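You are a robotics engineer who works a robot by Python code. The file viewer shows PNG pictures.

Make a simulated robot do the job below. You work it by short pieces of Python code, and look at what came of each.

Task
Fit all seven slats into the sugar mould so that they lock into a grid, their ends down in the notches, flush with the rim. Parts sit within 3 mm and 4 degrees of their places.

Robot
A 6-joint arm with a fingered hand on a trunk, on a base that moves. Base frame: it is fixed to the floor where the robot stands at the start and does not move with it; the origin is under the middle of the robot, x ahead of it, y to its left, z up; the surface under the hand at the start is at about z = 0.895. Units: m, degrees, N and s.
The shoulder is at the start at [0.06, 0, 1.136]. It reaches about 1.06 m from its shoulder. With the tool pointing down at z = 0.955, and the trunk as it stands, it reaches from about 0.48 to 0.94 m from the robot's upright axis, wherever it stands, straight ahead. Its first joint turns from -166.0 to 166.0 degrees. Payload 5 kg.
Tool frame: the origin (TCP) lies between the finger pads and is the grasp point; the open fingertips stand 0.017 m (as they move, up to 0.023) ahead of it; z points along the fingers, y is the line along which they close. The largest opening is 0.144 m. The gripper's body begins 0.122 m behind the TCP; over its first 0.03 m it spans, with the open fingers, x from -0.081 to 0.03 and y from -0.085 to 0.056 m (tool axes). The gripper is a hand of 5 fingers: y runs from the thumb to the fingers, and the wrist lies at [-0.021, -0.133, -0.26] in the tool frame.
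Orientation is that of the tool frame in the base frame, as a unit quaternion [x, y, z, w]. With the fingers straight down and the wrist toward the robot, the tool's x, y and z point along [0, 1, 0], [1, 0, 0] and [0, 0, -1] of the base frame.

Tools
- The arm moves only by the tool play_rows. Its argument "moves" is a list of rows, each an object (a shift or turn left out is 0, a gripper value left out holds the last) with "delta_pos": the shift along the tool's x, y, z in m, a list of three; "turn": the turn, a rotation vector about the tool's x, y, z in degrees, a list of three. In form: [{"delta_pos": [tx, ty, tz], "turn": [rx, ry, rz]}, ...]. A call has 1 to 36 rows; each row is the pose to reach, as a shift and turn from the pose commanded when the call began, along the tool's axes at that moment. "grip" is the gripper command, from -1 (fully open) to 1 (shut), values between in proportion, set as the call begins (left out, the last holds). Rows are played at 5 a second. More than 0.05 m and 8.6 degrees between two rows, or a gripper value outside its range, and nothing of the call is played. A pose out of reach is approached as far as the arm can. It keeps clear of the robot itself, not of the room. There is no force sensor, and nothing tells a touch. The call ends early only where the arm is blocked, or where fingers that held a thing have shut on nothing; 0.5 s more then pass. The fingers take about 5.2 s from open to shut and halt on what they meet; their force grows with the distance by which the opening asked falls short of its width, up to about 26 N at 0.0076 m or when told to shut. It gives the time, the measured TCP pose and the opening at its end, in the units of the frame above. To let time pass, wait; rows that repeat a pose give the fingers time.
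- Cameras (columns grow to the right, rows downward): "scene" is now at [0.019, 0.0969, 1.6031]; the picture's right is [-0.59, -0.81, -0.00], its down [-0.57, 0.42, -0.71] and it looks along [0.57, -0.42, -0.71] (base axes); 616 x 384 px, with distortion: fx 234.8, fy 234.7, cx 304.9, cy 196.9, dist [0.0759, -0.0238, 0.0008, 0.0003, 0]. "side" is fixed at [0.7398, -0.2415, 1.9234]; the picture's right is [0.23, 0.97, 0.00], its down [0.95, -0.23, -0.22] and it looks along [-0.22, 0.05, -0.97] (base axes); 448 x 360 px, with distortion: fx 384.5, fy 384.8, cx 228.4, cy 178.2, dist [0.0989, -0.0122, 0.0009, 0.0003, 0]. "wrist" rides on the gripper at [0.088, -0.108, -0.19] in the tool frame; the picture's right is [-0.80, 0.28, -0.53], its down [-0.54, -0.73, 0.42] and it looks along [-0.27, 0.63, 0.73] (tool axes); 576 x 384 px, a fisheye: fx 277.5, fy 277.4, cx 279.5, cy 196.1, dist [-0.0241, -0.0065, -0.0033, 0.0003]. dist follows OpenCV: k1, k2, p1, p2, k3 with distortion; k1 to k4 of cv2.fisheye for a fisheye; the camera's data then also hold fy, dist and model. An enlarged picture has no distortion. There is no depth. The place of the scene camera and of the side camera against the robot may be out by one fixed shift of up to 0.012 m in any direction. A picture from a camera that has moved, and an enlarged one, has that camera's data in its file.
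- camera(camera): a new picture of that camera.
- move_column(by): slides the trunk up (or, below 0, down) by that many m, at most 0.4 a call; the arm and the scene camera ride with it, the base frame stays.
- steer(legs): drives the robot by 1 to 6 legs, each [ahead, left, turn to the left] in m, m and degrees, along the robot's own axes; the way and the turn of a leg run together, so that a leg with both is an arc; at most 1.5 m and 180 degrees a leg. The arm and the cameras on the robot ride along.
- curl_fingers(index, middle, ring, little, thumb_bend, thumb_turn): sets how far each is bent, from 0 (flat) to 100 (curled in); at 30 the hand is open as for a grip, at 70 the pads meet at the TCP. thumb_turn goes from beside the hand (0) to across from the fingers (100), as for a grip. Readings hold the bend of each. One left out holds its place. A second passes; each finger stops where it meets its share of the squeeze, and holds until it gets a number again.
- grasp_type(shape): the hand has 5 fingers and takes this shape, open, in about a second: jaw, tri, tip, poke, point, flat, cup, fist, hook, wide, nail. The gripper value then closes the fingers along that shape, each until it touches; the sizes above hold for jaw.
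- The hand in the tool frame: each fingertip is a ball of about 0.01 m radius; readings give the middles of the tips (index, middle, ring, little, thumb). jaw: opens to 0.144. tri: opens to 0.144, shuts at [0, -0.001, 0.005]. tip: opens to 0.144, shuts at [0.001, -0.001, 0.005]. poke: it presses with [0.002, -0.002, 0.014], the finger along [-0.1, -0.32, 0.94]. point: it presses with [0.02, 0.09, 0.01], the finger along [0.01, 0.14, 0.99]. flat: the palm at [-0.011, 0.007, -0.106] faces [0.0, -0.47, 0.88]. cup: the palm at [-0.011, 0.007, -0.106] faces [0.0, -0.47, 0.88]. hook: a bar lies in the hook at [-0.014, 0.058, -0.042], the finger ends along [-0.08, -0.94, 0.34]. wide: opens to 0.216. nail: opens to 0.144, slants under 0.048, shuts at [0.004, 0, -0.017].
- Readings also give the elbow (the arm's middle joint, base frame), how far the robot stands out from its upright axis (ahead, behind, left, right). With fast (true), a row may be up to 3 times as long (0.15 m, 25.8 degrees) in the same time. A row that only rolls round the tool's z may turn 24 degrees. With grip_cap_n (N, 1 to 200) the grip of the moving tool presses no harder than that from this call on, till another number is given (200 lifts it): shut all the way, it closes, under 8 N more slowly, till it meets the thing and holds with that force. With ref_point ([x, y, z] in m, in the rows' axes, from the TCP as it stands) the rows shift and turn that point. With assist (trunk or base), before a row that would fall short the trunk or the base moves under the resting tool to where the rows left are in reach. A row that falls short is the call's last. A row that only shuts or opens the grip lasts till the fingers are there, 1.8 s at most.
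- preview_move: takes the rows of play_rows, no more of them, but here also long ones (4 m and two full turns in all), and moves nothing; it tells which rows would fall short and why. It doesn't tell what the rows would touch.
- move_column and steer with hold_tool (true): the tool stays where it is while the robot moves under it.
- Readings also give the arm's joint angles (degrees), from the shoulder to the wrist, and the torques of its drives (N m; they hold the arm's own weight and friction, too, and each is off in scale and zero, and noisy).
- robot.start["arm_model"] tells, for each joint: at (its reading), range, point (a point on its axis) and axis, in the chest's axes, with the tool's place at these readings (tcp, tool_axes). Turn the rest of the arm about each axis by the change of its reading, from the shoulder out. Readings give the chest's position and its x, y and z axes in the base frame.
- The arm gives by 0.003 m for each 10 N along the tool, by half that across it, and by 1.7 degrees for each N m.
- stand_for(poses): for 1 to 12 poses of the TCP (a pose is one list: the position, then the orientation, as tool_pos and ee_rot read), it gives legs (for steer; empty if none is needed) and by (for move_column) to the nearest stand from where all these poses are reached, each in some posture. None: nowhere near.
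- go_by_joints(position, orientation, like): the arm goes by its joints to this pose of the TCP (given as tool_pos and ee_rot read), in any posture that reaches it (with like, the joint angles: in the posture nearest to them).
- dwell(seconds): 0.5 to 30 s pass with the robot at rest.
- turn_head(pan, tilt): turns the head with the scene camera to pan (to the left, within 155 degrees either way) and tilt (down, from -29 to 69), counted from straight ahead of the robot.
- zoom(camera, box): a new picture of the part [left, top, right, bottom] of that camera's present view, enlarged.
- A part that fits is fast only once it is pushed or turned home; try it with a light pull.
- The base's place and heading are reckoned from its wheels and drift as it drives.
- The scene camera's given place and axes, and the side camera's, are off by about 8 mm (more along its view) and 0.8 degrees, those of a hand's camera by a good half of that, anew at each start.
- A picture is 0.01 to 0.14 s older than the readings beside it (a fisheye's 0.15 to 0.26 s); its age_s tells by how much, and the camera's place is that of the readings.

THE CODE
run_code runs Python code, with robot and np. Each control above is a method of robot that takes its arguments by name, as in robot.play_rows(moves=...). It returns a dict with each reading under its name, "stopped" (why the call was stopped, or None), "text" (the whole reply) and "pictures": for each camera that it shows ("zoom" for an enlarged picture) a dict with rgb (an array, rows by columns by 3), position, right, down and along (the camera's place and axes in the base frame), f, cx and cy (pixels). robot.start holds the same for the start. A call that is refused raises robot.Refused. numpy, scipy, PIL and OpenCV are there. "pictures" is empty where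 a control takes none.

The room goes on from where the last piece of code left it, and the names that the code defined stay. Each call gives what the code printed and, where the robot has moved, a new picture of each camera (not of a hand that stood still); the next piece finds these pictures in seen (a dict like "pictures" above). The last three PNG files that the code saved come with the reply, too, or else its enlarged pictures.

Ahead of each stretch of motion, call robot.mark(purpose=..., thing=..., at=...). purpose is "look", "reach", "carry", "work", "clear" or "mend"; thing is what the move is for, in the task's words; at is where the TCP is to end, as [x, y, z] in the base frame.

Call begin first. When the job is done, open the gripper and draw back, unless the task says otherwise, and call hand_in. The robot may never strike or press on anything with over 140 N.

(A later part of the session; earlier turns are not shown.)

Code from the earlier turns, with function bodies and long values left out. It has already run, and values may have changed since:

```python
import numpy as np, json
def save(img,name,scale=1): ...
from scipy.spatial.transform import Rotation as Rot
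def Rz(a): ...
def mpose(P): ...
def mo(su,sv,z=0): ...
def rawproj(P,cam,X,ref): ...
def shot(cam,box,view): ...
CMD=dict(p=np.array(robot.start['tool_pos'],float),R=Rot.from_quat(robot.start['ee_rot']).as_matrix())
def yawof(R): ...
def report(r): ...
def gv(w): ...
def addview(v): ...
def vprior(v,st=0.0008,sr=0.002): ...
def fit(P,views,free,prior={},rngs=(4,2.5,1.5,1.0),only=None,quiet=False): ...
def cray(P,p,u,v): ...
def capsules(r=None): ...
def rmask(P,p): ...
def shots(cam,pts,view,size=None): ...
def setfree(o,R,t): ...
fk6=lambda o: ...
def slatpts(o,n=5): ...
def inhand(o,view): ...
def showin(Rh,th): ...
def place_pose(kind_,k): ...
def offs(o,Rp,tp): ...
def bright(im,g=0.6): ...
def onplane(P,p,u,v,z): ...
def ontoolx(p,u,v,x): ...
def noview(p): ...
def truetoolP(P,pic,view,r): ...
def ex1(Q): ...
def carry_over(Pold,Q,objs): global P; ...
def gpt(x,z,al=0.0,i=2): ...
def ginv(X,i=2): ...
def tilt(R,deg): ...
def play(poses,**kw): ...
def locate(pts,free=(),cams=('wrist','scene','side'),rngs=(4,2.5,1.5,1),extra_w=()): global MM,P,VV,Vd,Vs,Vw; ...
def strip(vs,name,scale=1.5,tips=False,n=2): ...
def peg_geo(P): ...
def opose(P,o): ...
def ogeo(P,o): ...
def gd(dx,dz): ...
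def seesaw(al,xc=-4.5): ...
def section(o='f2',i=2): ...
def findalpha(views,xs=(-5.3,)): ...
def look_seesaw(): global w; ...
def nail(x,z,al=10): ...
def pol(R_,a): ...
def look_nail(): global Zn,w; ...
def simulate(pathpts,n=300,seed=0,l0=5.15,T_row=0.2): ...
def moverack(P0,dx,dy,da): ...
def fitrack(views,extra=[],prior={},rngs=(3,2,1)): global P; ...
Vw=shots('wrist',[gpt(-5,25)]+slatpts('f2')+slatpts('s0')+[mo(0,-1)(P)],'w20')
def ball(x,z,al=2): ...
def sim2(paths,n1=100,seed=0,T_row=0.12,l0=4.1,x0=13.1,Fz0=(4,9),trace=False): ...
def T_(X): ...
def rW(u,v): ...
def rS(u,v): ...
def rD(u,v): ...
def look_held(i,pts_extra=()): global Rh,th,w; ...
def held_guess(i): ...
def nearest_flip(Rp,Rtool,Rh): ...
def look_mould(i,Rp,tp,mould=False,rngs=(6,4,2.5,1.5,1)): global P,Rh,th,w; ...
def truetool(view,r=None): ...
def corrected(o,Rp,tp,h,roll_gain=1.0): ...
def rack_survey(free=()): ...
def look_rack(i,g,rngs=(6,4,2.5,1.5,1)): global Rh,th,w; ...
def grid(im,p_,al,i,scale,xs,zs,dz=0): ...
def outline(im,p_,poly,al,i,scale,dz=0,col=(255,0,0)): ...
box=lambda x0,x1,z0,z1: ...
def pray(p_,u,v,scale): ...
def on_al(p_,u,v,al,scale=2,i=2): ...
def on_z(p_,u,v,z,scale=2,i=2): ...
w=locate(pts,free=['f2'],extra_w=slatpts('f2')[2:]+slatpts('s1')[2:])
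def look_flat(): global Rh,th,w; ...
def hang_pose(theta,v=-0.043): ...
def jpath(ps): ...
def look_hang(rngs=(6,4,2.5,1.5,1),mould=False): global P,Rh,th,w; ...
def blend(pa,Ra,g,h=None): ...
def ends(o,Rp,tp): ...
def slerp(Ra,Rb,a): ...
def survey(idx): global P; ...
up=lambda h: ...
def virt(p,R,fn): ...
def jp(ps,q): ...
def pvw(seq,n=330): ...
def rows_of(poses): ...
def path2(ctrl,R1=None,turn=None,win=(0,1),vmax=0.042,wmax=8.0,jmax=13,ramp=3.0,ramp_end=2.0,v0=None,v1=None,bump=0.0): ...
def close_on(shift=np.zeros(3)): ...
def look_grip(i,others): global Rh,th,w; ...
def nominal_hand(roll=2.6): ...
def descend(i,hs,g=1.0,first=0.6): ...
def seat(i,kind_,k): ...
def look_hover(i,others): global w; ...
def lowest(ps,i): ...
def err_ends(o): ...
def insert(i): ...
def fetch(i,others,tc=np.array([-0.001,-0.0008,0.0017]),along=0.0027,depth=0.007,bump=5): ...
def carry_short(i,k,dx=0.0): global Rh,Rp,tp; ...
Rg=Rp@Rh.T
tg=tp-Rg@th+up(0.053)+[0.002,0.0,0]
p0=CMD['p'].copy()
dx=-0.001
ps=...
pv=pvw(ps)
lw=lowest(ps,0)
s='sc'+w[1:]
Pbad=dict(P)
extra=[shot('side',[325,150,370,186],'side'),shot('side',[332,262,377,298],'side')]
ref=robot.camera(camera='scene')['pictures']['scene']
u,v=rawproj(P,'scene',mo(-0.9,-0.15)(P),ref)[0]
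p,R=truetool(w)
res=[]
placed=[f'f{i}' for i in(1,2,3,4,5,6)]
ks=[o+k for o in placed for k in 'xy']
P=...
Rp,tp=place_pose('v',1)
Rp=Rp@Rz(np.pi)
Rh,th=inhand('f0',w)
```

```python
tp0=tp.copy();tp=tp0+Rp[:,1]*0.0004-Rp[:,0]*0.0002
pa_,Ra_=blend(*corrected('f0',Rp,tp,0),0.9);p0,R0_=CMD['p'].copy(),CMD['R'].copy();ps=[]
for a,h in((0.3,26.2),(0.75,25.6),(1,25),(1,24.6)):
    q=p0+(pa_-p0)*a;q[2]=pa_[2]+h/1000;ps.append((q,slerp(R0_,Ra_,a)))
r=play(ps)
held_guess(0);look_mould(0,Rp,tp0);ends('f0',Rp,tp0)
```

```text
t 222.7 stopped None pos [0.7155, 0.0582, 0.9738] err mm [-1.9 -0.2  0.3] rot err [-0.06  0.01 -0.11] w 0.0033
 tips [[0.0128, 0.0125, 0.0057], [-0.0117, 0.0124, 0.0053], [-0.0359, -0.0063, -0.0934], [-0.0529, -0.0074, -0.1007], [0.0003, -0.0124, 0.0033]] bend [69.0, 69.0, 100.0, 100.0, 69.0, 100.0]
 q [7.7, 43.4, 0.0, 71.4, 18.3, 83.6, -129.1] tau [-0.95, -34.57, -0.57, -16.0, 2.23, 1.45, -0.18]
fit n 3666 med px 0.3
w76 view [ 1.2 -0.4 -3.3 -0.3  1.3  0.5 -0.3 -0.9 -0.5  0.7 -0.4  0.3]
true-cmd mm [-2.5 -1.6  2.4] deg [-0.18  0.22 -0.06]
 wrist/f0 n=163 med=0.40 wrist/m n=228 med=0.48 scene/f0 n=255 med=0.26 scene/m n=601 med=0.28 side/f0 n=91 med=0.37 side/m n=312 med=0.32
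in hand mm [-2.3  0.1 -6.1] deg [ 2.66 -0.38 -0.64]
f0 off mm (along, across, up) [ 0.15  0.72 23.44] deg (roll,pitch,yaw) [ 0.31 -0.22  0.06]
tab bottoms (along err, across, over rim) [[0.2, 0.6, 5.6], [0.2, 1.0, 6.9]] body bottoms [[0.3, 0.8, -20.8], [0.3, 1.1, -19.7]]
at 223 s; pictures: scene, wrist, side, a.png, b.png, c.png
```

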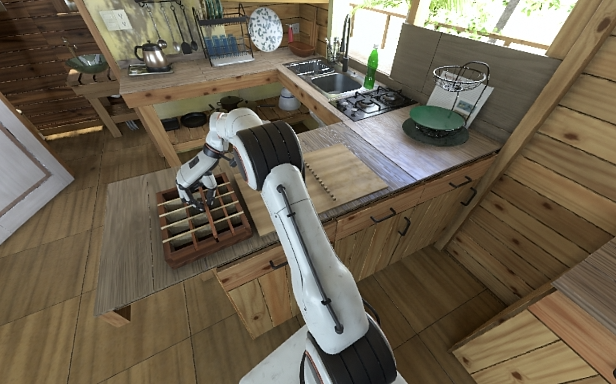

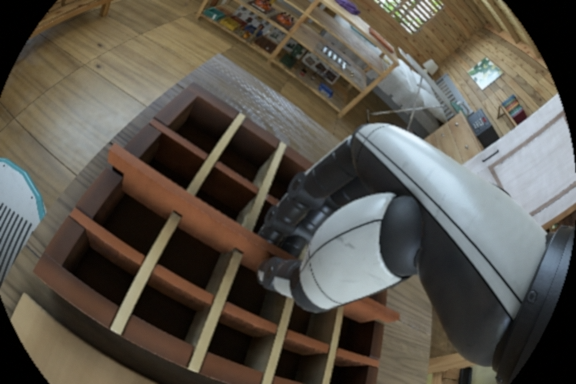

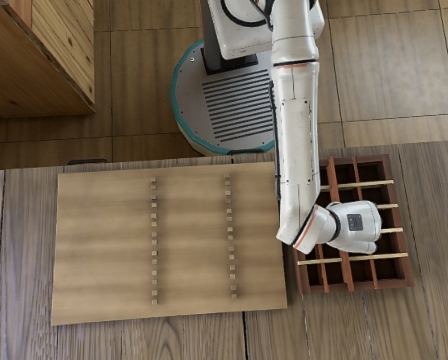

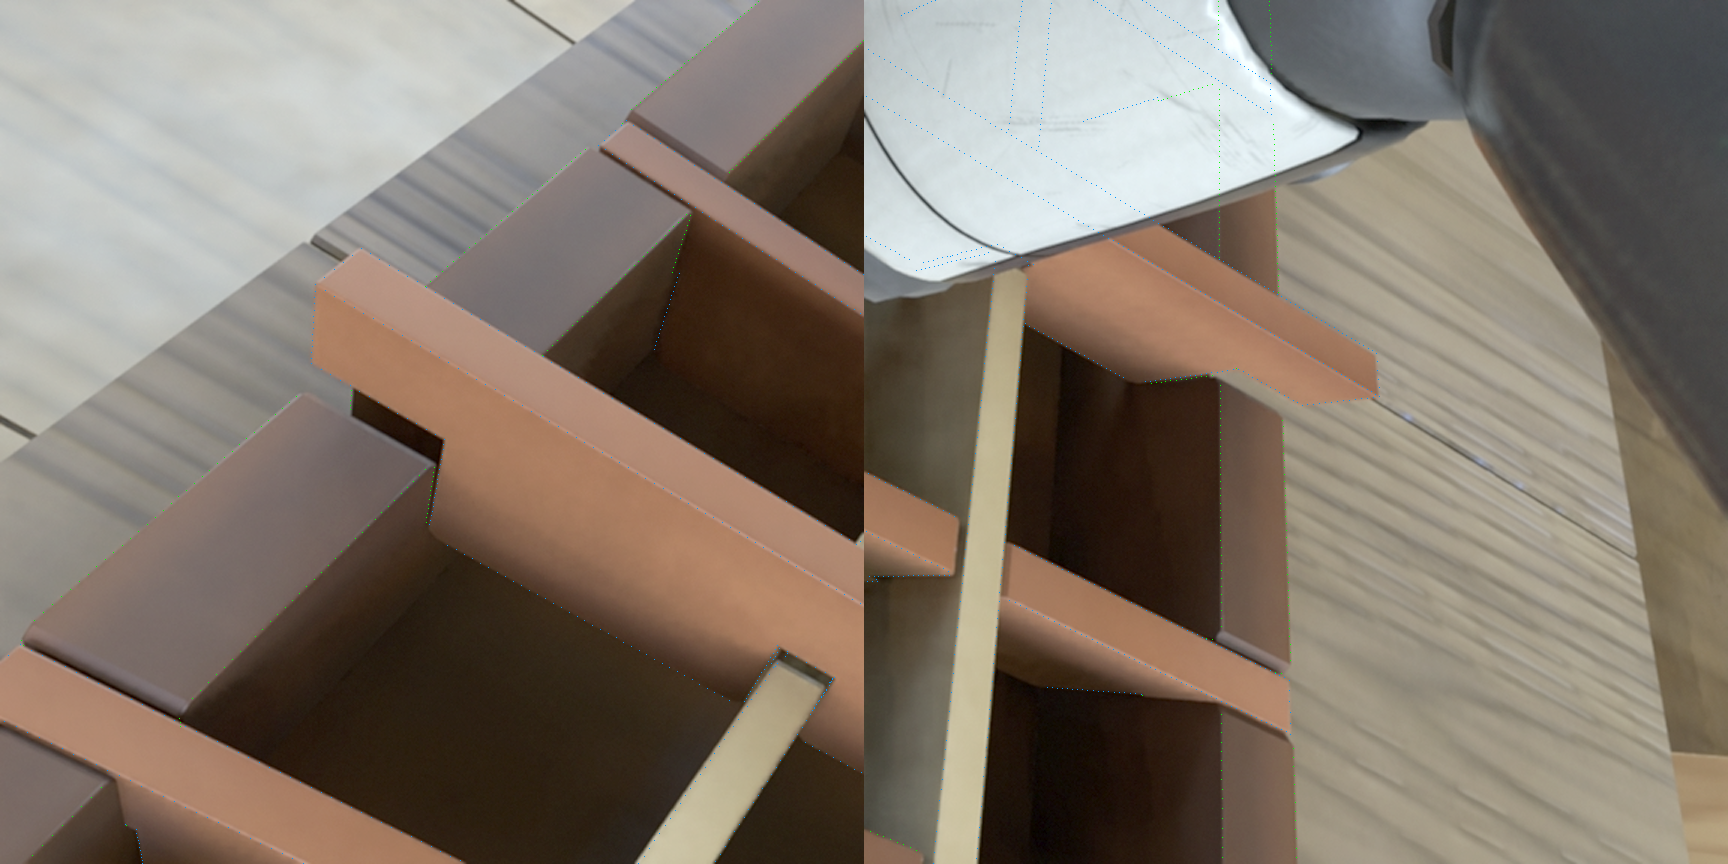

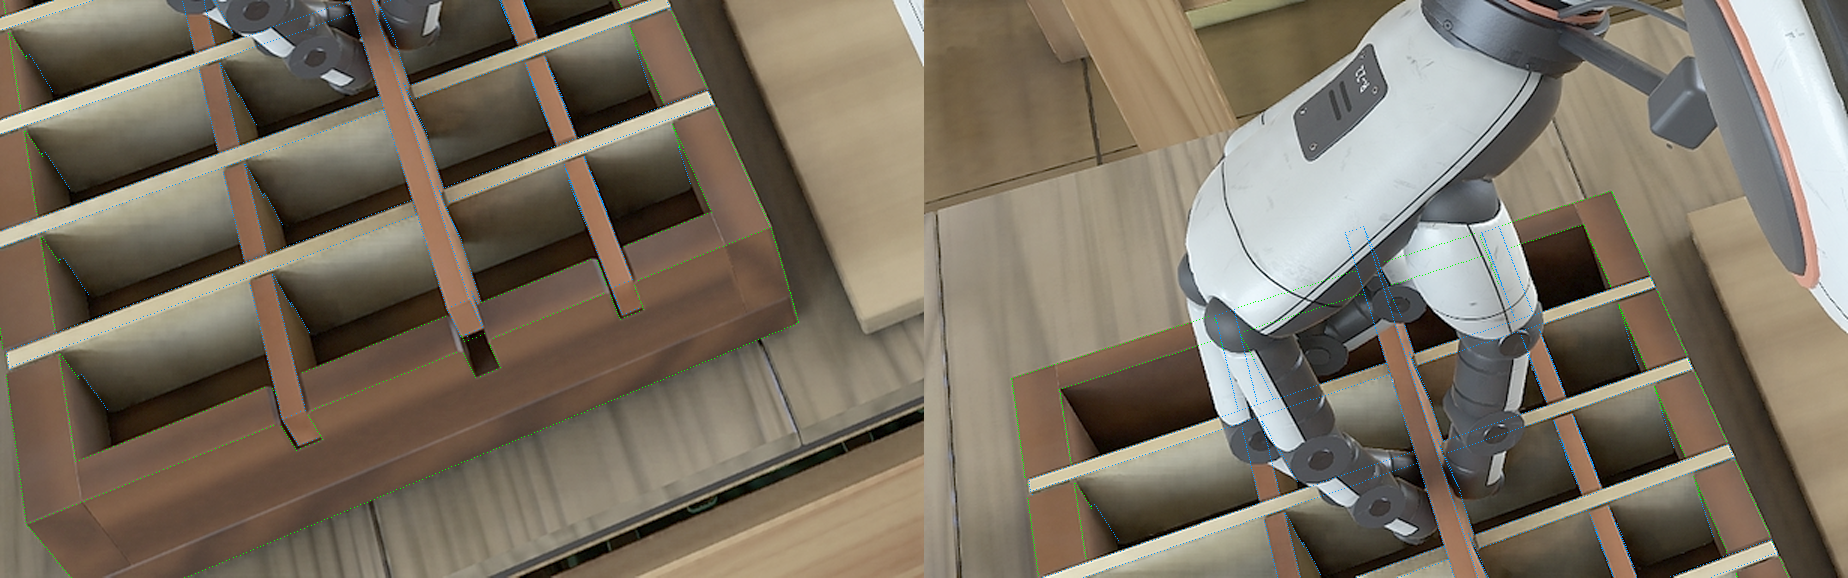

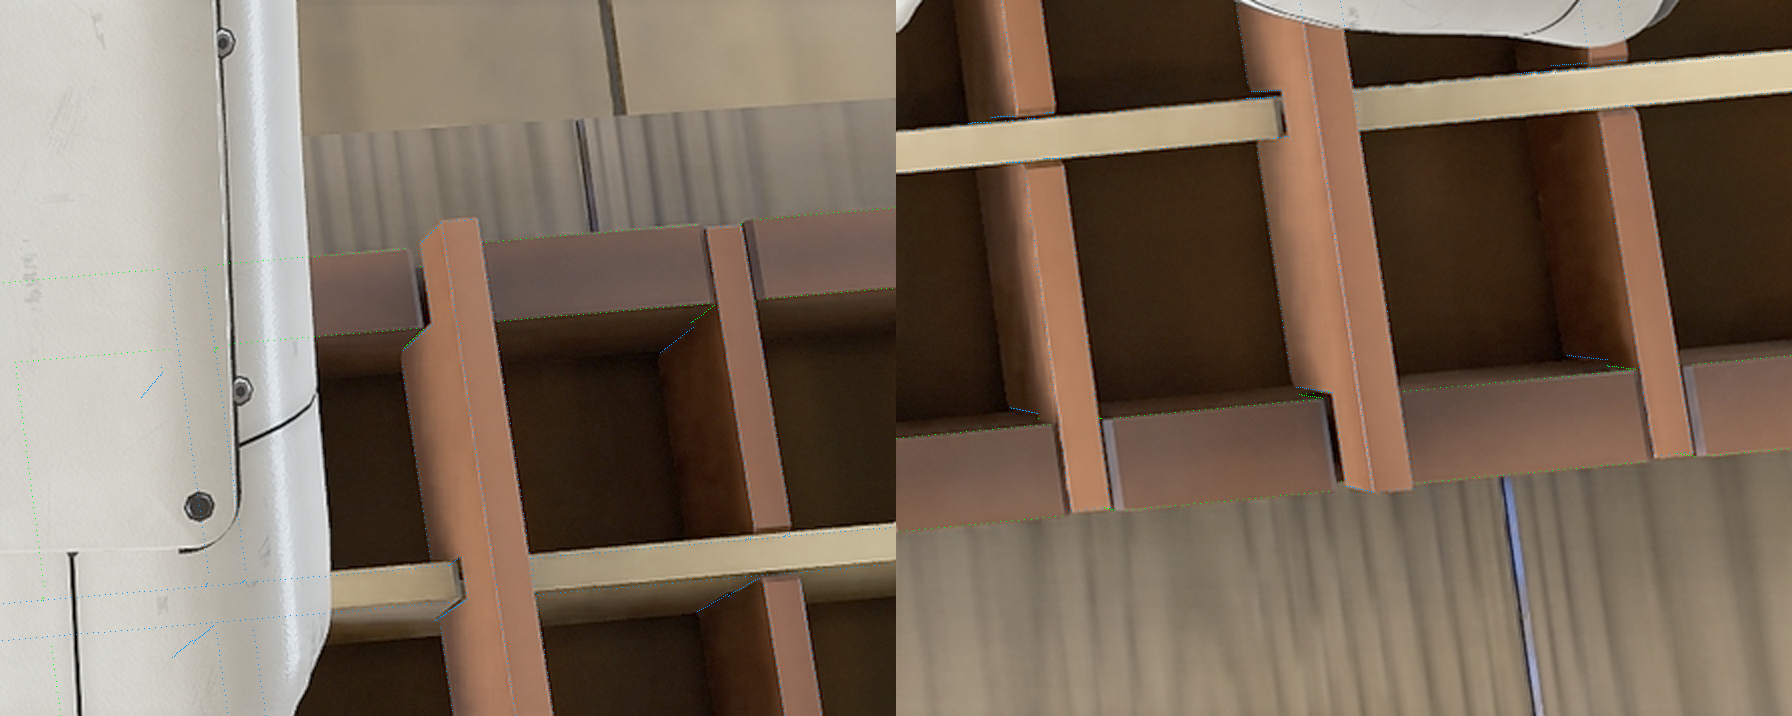

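```python
r=descend(0,(22.6,21,19,16.5,13.5,10,6,2.5,0.5,0),g=0.7,first=1)
held_guess(0);look_mould(0,Rp,tp0);ends('f0',Rp,tp0)
```

```text
t 224.9 stopped None pos [0.7169, 0.0594, 0.9511] err mm [-0.8  0.8  1. ] rot err [ 0.19 -0.07 -0.08] w 0.003
 tips [[0.0128, 0.0125, 0.0057], [-0.0117, 0.0124, 0.0053], [-0.0359, -0.0063, -0.0934], [-0.0529, -0.0074, -0.1007], [0.0003, -0.0124, 0.0033]] bend [68.0, 69.0, 100.0, 100.0, 69.0, 100.0]
 q [7.8, 44.8, 0.0, 72.6, 20.3, 81.2, -130.4] tau [-1.13, -33.21, -0.04, -15.25, 1.85, 1.38, -0.11]
fit n 3413 med px 0.33
w77 view [-0.4 -0.7 -1.5 -0.5  2.3  1.5 -0.8 -0.6 -0.7  0.2 -0.9  0.8]
true-cmd mm [-2.9 -0.5  2.7] deg [-0.04  0.06 -0.01]
 wrist/f0 n=111 med=0.35 wrist/m n=212 med=0.60 scene/f0 n=194 med=0.23 scene/m n=599 med=0.27 side/f0 n=79 med=0.38 side/m n=321 med=0.34
in hand mm [-3.1 -0.2 -6. ] deg [ 1.97 -0.27 -0.58]
f0 off mm (along, across, up) [-0.33 -0.24  0.27] deg (roll,pitch,yaw) [-0.75 -0.04  0.01]
tab bottoms (along err, across, over rim) [[-0.3, -0.5, -17.1], [-0.3, -0.4, -16.8]] body bottoms [[-0.3, -0.8, -43.5], [-0.3, -0.8, -43.3]]
at 225 s; pictures: scene, wrist, side, a.png, b.png, c.png
```

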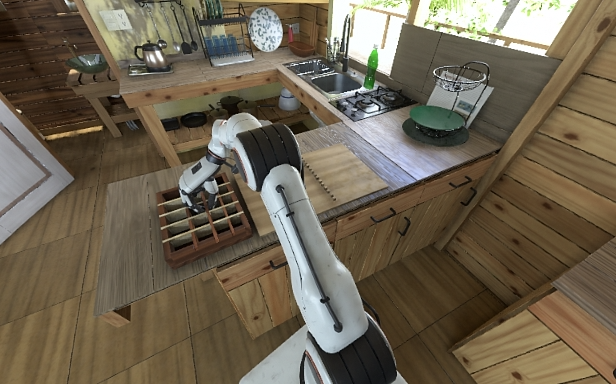

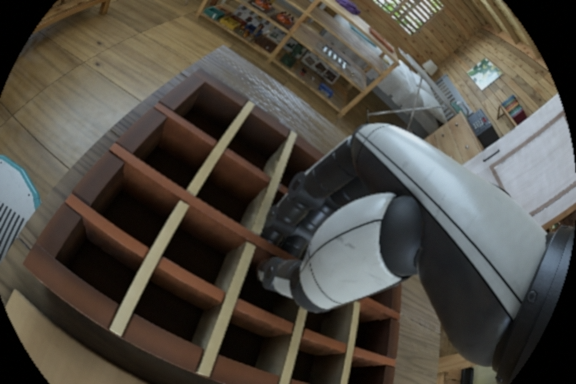

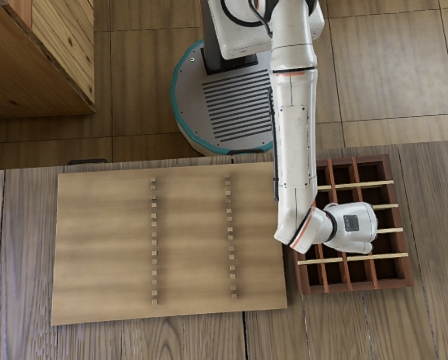

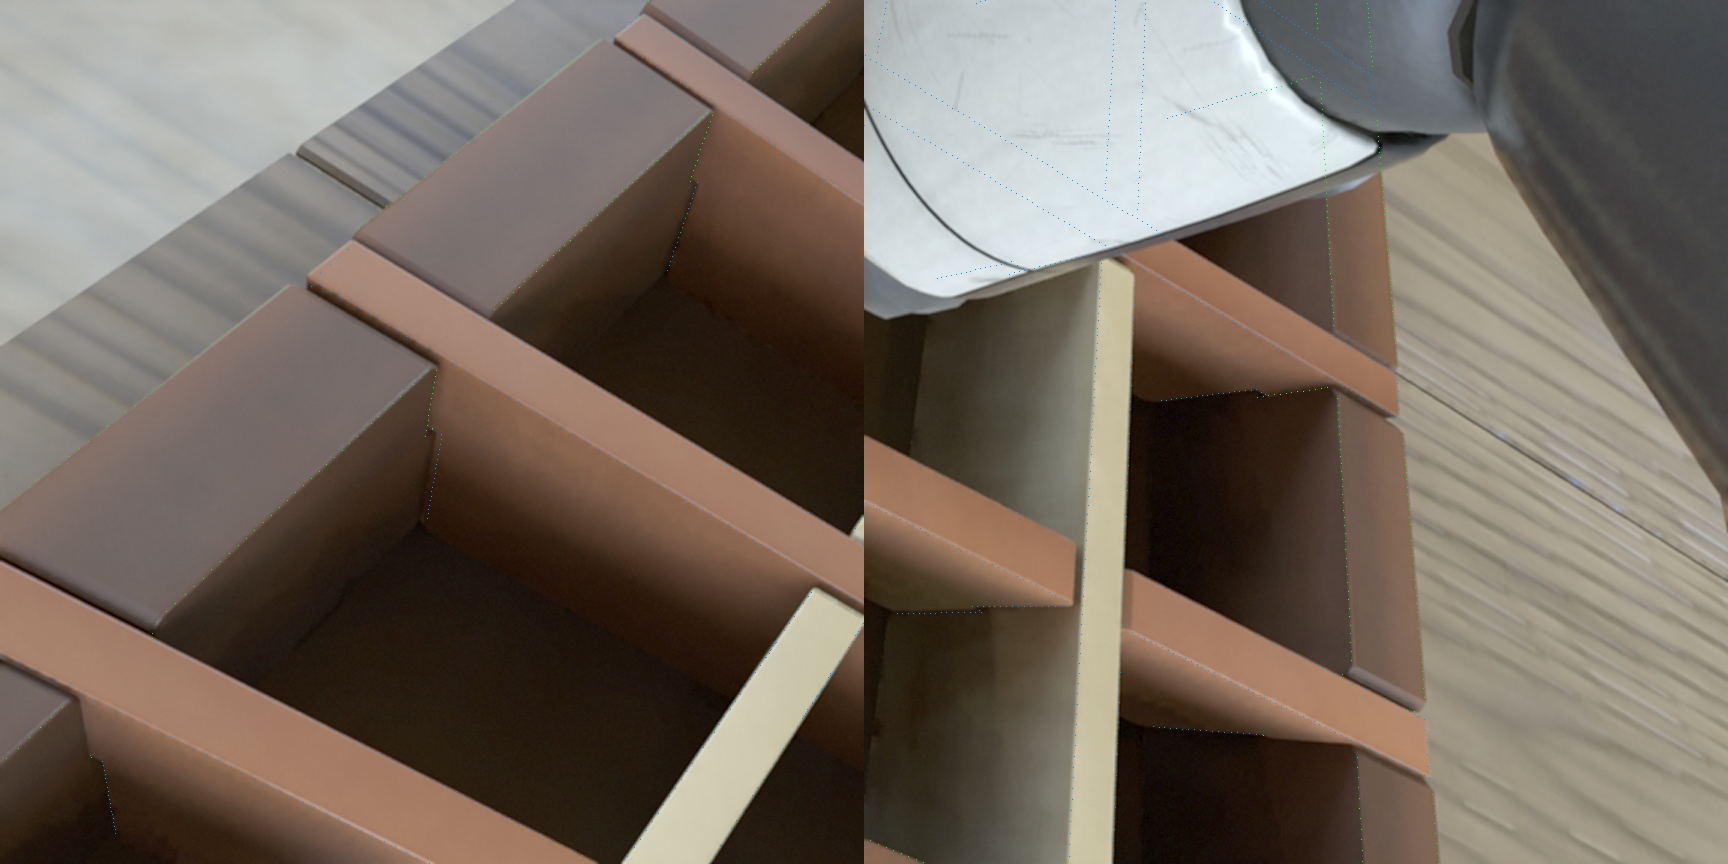

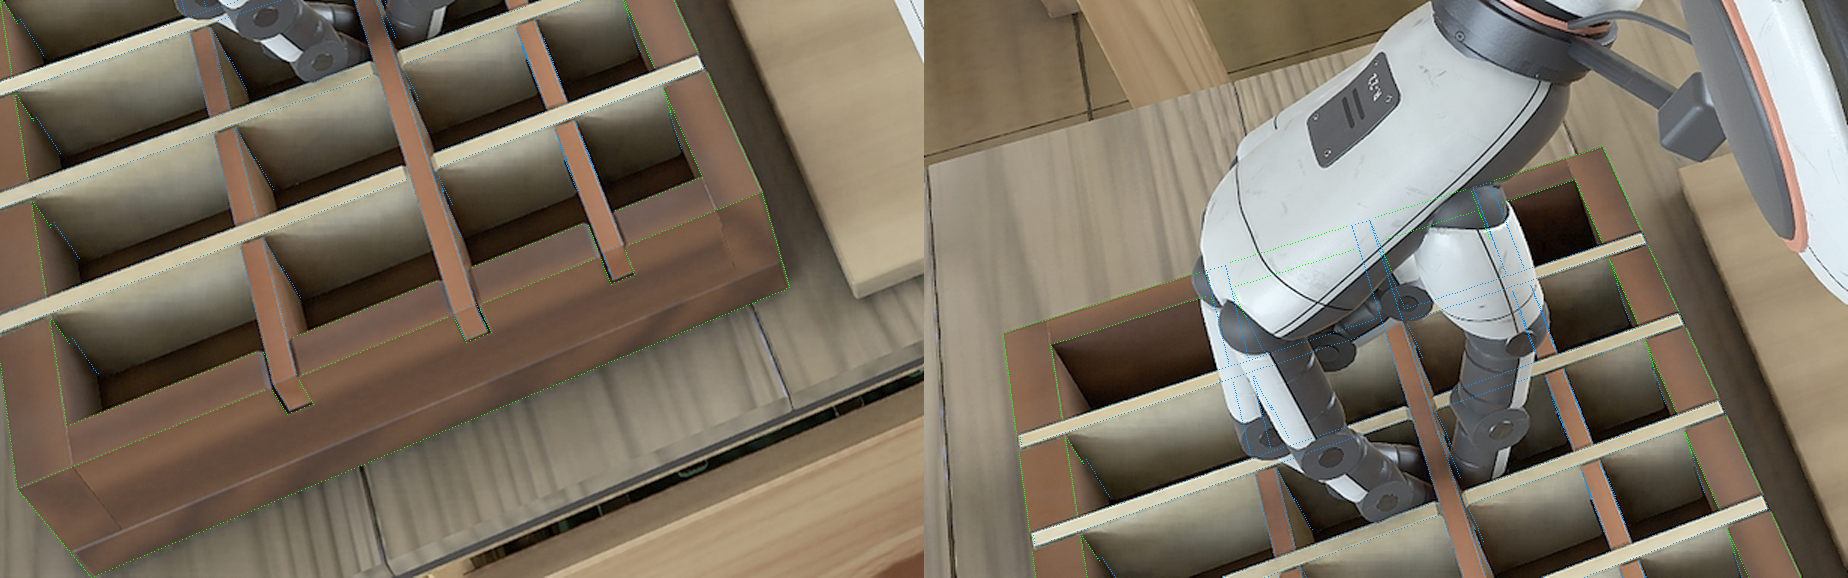

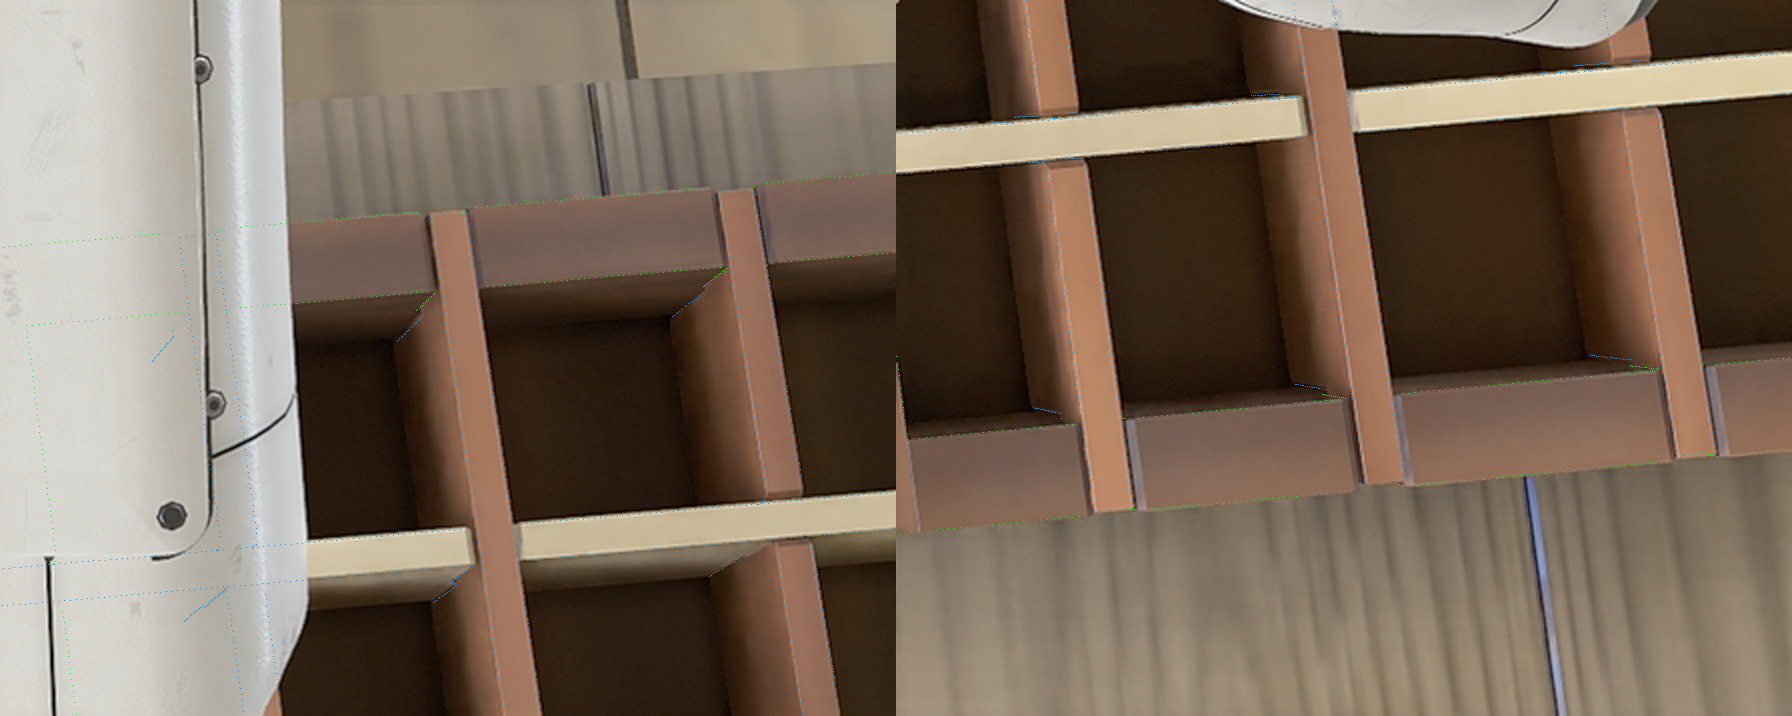

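```python
p0=CMD['p'].copy();R0_=CMD['R'].copy();fin=np.array([0.68,-0.13,1.11])
robot.mark(purpose='clear',thing='finished grid in the sugar mould',at=fin.tolist())
r=play([(p0,R0_)],grip=gv(0.017));T=np.array(r['fingertips']);assert min(T[0,1],T[1,1])-T[4,1]>0.033
p1=p0-R0_[:,0]*0.0015
r=play([(p1+up(h/1000),R0_) for h in(2,10,24,42)]);assert not r['stopped']
ps=path2([CMD['p']+up(.07),fin],R0_,vmax=0.035,ramp=1.5,ramp_end=4)
pv=pvw(ps);assert 'every row' in pv['text']
r=play(ps,grip=gv(0.075))
```

```text
t 226.4 stopped None pos [0.7156, 0.0583, 0.9502] err mm [-2.1 -0.3  0.1] rot err [ 0.19 -0.07  0.04] w 0.0147
 tips [[0.0116, 0.019, 0.0058], [-0.0126, 0.0181, 0.0057], [-0.0347, -0.0106, -0.0804], [-0.0518, -0.0106, -0.0911], [0.0, -0.0191, 0.0049]] bend [64.0, 65.0, 96.0, 98.0, 66.0, 100.0]
 q [7.8, 44.8, 0.0, 72.6, 20.3, 81.2, -130.5] tau [-0.06, -33.64, -0.93, -15.95, 1.93, 1.45, -0.12]
t 227.7 stopped None pos [0.7183, 0.0589, 0.9937] err mm [-0.8  0.6  1.6] rot err [ 0.18 -0.18  0.04] w 0.0147
 tips [[0.0116, 0.019, 0.0058], [-0.0126, 0.0181, 0.0057], [-0.0345, -0.0103, -0.0776], [-0.0504, -0.0114, -0.0881], [0.0, -0.0191, 0.0049]] bend [64.0, 65.0, 95.0, 96.0, 66.0, 100.0]
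 q [7.8, 42.4, 0.0, 70.3, 17.6, 85.5, -128.7] tau [0.05, -33.76, 0.38, -16.33, 2.09, 1.5, -0.07]
rows 10 q min [   8.   40.    0.   54.   -0.   86. -144.] max [  24.   43.    0.   69.   17.  116. -128.]
10 every row is in reach
t 230.3 stopped None pos [0.6787, -0.1299, 1.1116] err mm [-1.3  0.1  1.6] rot err [0.19 0.04 0.16] w 0.0718
 tips [[0.0117, 0.0479, 0.0053], [-0.0114, 0.0477, 0.0061], [-0.0345, -0.0103, -0.0776], [-0.0504, -0.0114, -0.0881], [-0.0007, -0.0488, 0.0052]] bend [49.0, 49.0, 95.0, 96.0, 50.0, 100.0]
 q [24.3, 41.5, 0.0, 55.2, -0.3, 116.0, -144.4] tau [-0.67, -33.29, -0.35, -16.02, 2.03, 1.85, -0.1]
at 230 s; pictures: scene, wrist, side
```

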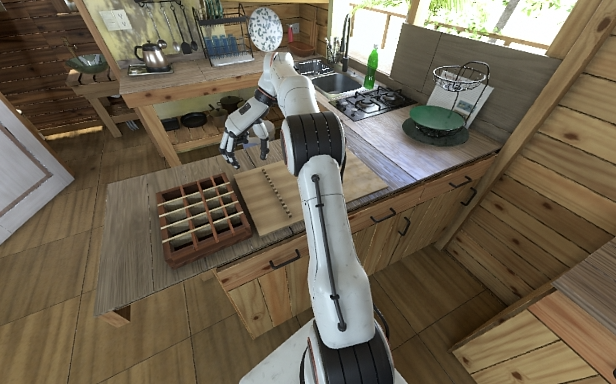

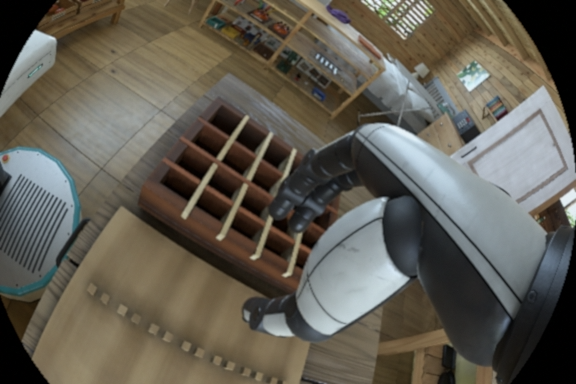

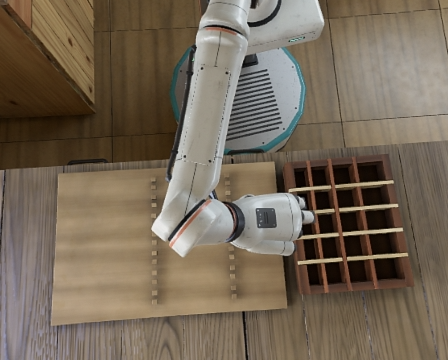

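```python
PL={2:('v',0),0:('v',1),5:('v',2),6:('u',0),1:('u',1),3:('u',2),4:('u',3)}
Rm,tm=mpose(P)
pts=[Rm@np.array([a,b,0])+tm for a in(-0.13,-0.045,0.045,0.13) for b in(-0.09,0,0.09)]
w=locate(pts,rngs=(5,3,2,1));s='sc'+w[1:]
ks=[k for i in PL for k in fk6(f'f{i}')]
pr={**vprior(w,0.003,0.006),**vprior(s,0.001,0.002),**{k:(P[k],0.01 if k[-1] in 'xyz' else 0.2) for k in ks}}
P,M,sd=fit(P,VV,addview(w)+addview(s)+ks+['mx','my','myaw'],pr,rngs=(3,1.5,1))
print('mould',[round(float(P[k]),4) for k in('mx','my','myaw')])
for i,(a,k) in PL.items():
    R_,t_=place_pose(a,k)
    if a=='v': R_=R_@Rz(np.pi)
    offs(f'f{i}',R_,t_)
save(bright(shot('scene',[140,165,270,275],s)['rgb'],0.75),'a.png',2)
save(bright(shot('side',[270,140,425,305],'side')['rgb'],0.75),'b.png',2)
save(bright(shot('wrist',[130,90,340,300],w)['rgb'],0.75),'c.png',2)
```

```text
fit n 10040 med px 0.35
w78 view [-0.   1.2 -1.3 -1.1  0.1  0.9 -0.4 -0.2 -0.2  0.  -0.3  0.2]
true-cmd mm [-2.2 -0.7  2.2] deg [0.25 0.01 0.04]
fit n 10187 med px 0.26
mould [0.7204, 0.0766, -0.1509]
f2 off mm (along, across, up) [ 0.01  0.52 -0.26] deg (roll,pitch,yaw) [-1.28 -0.05 -0.  ]
f0 off mm (along, across, up) [-0.55 -0.35 -0.12] deg (roll,pitch,yaw) [-0.75  0.03 -0.02]
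f5 off mm (along, across, up) [-0.18  0.63  0.25] deg (roll,pitch,yaw) [-0.96  0.07 -0.03]
f6 off mm (along, across, up) [-0.18 -0.06  0.2 ] deg (roll,pitch,yaw) [-0.07 -0.09 -0.07]
f1 off mm (along, across, up) [-0.15 -0.09  0.17] deg (roll,pitch,yaw) [-0.14 -0.11 -0.  ]
f3 off mm (along, across, up) [-0.29 -0.07  0.12] deg (roll,pitch,yaw) [ 2.04 -0.11 -0.02]
f4 off mm (along, across, up) [-0.19 -0.21  0.05] deg (roll,pitch,yaw) [-0.49 -0.13 -0.08]
at 230 s; pictures: a.png, b.png, c.png
```

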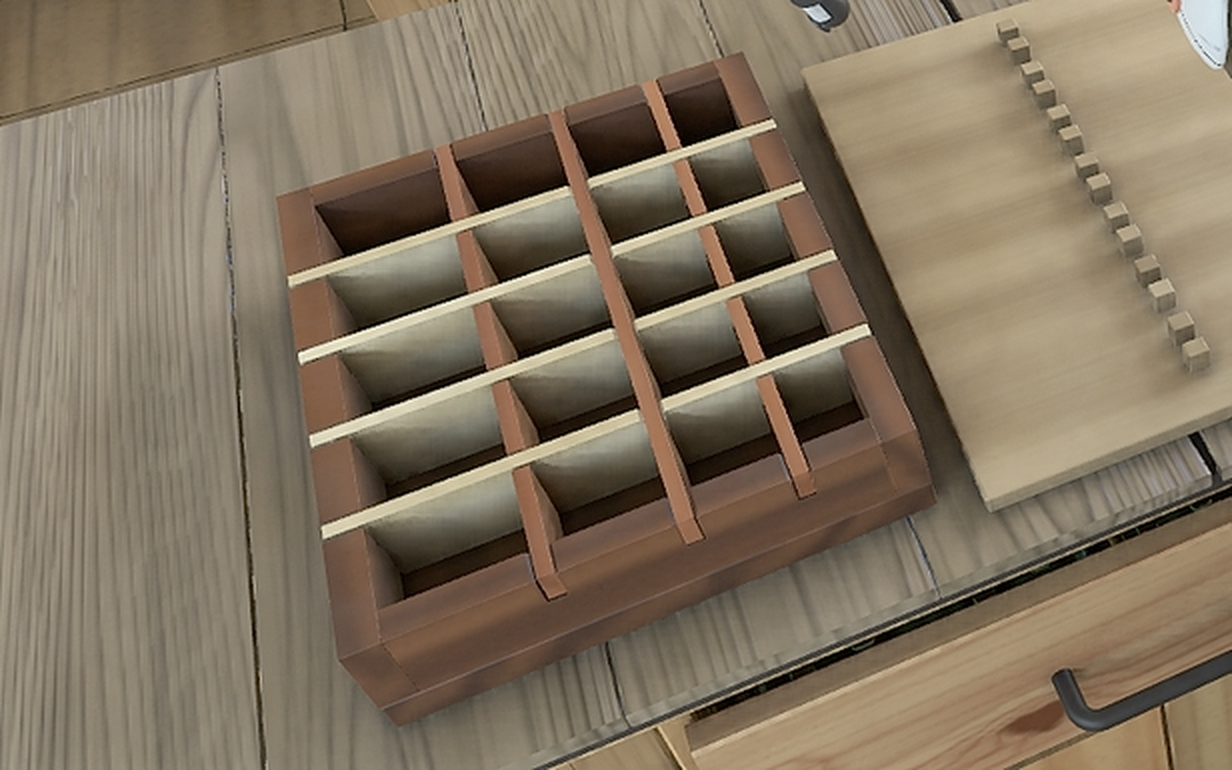

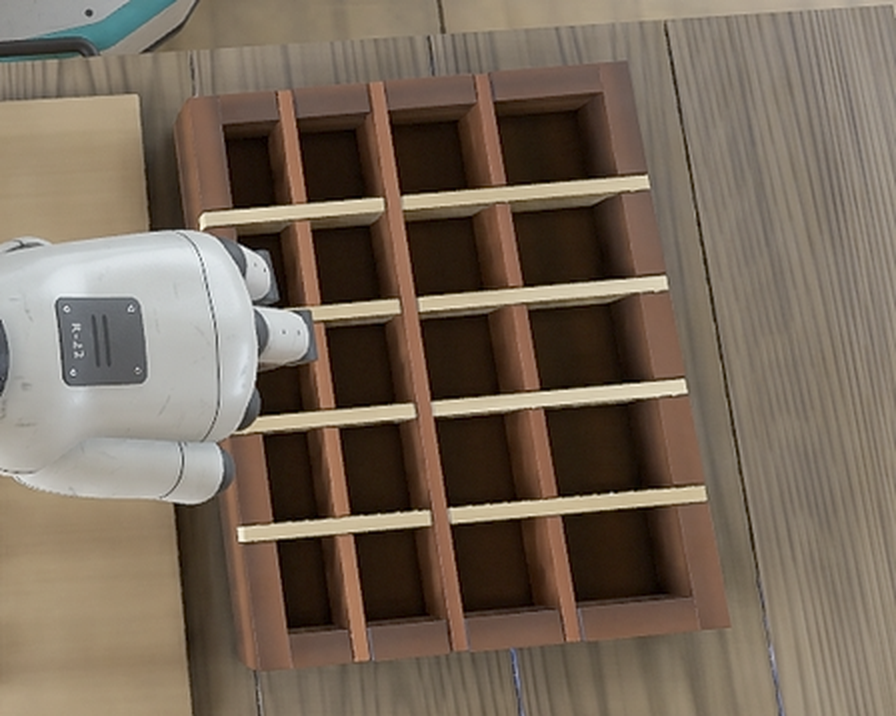

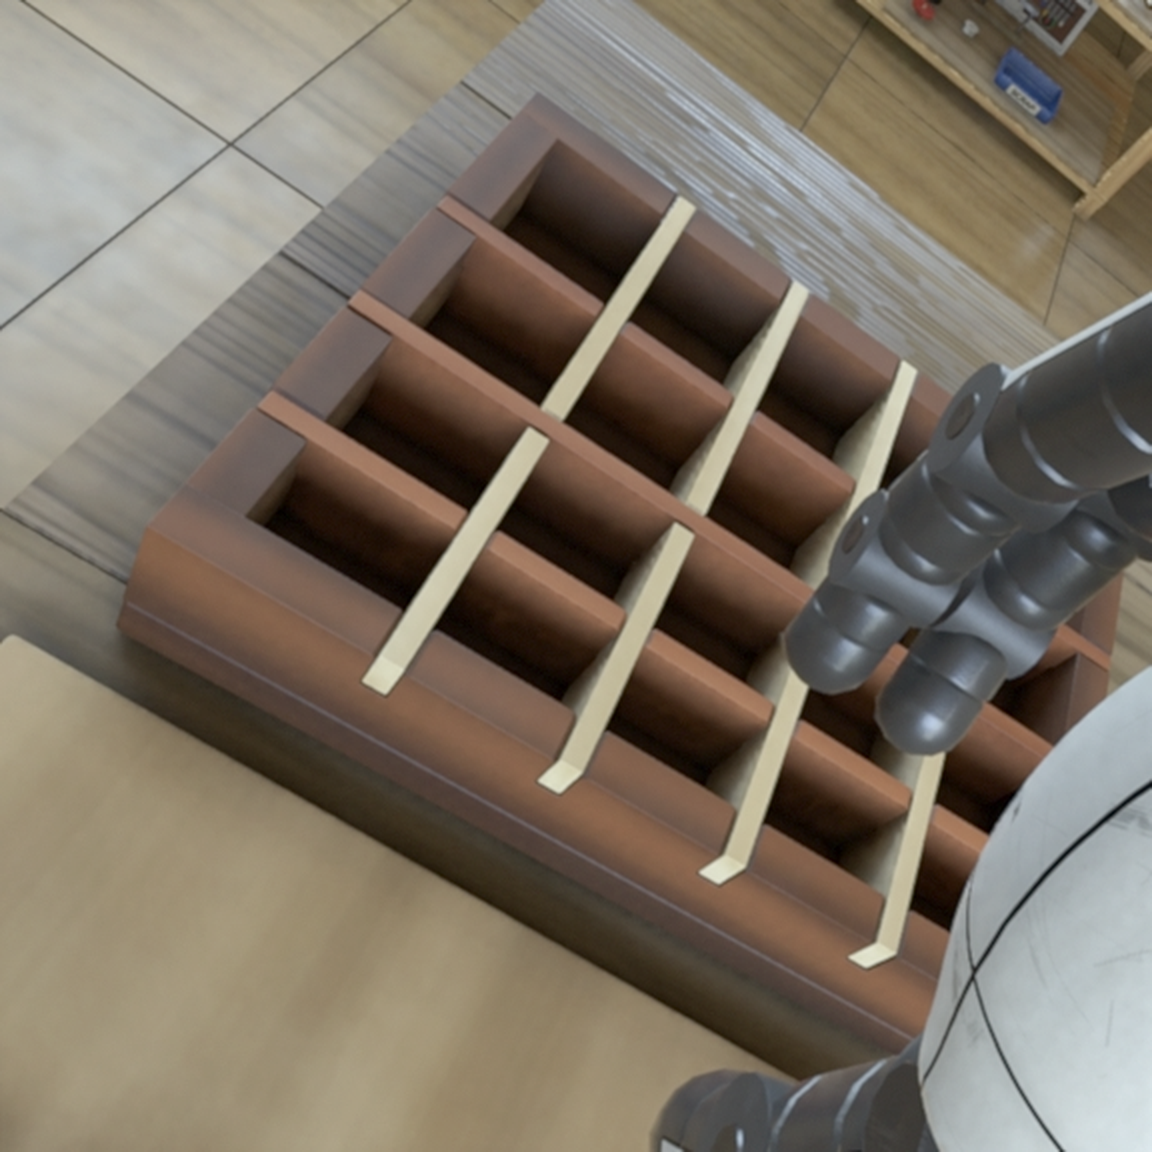

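Request:
hand_in()

```text
Handed in.
```

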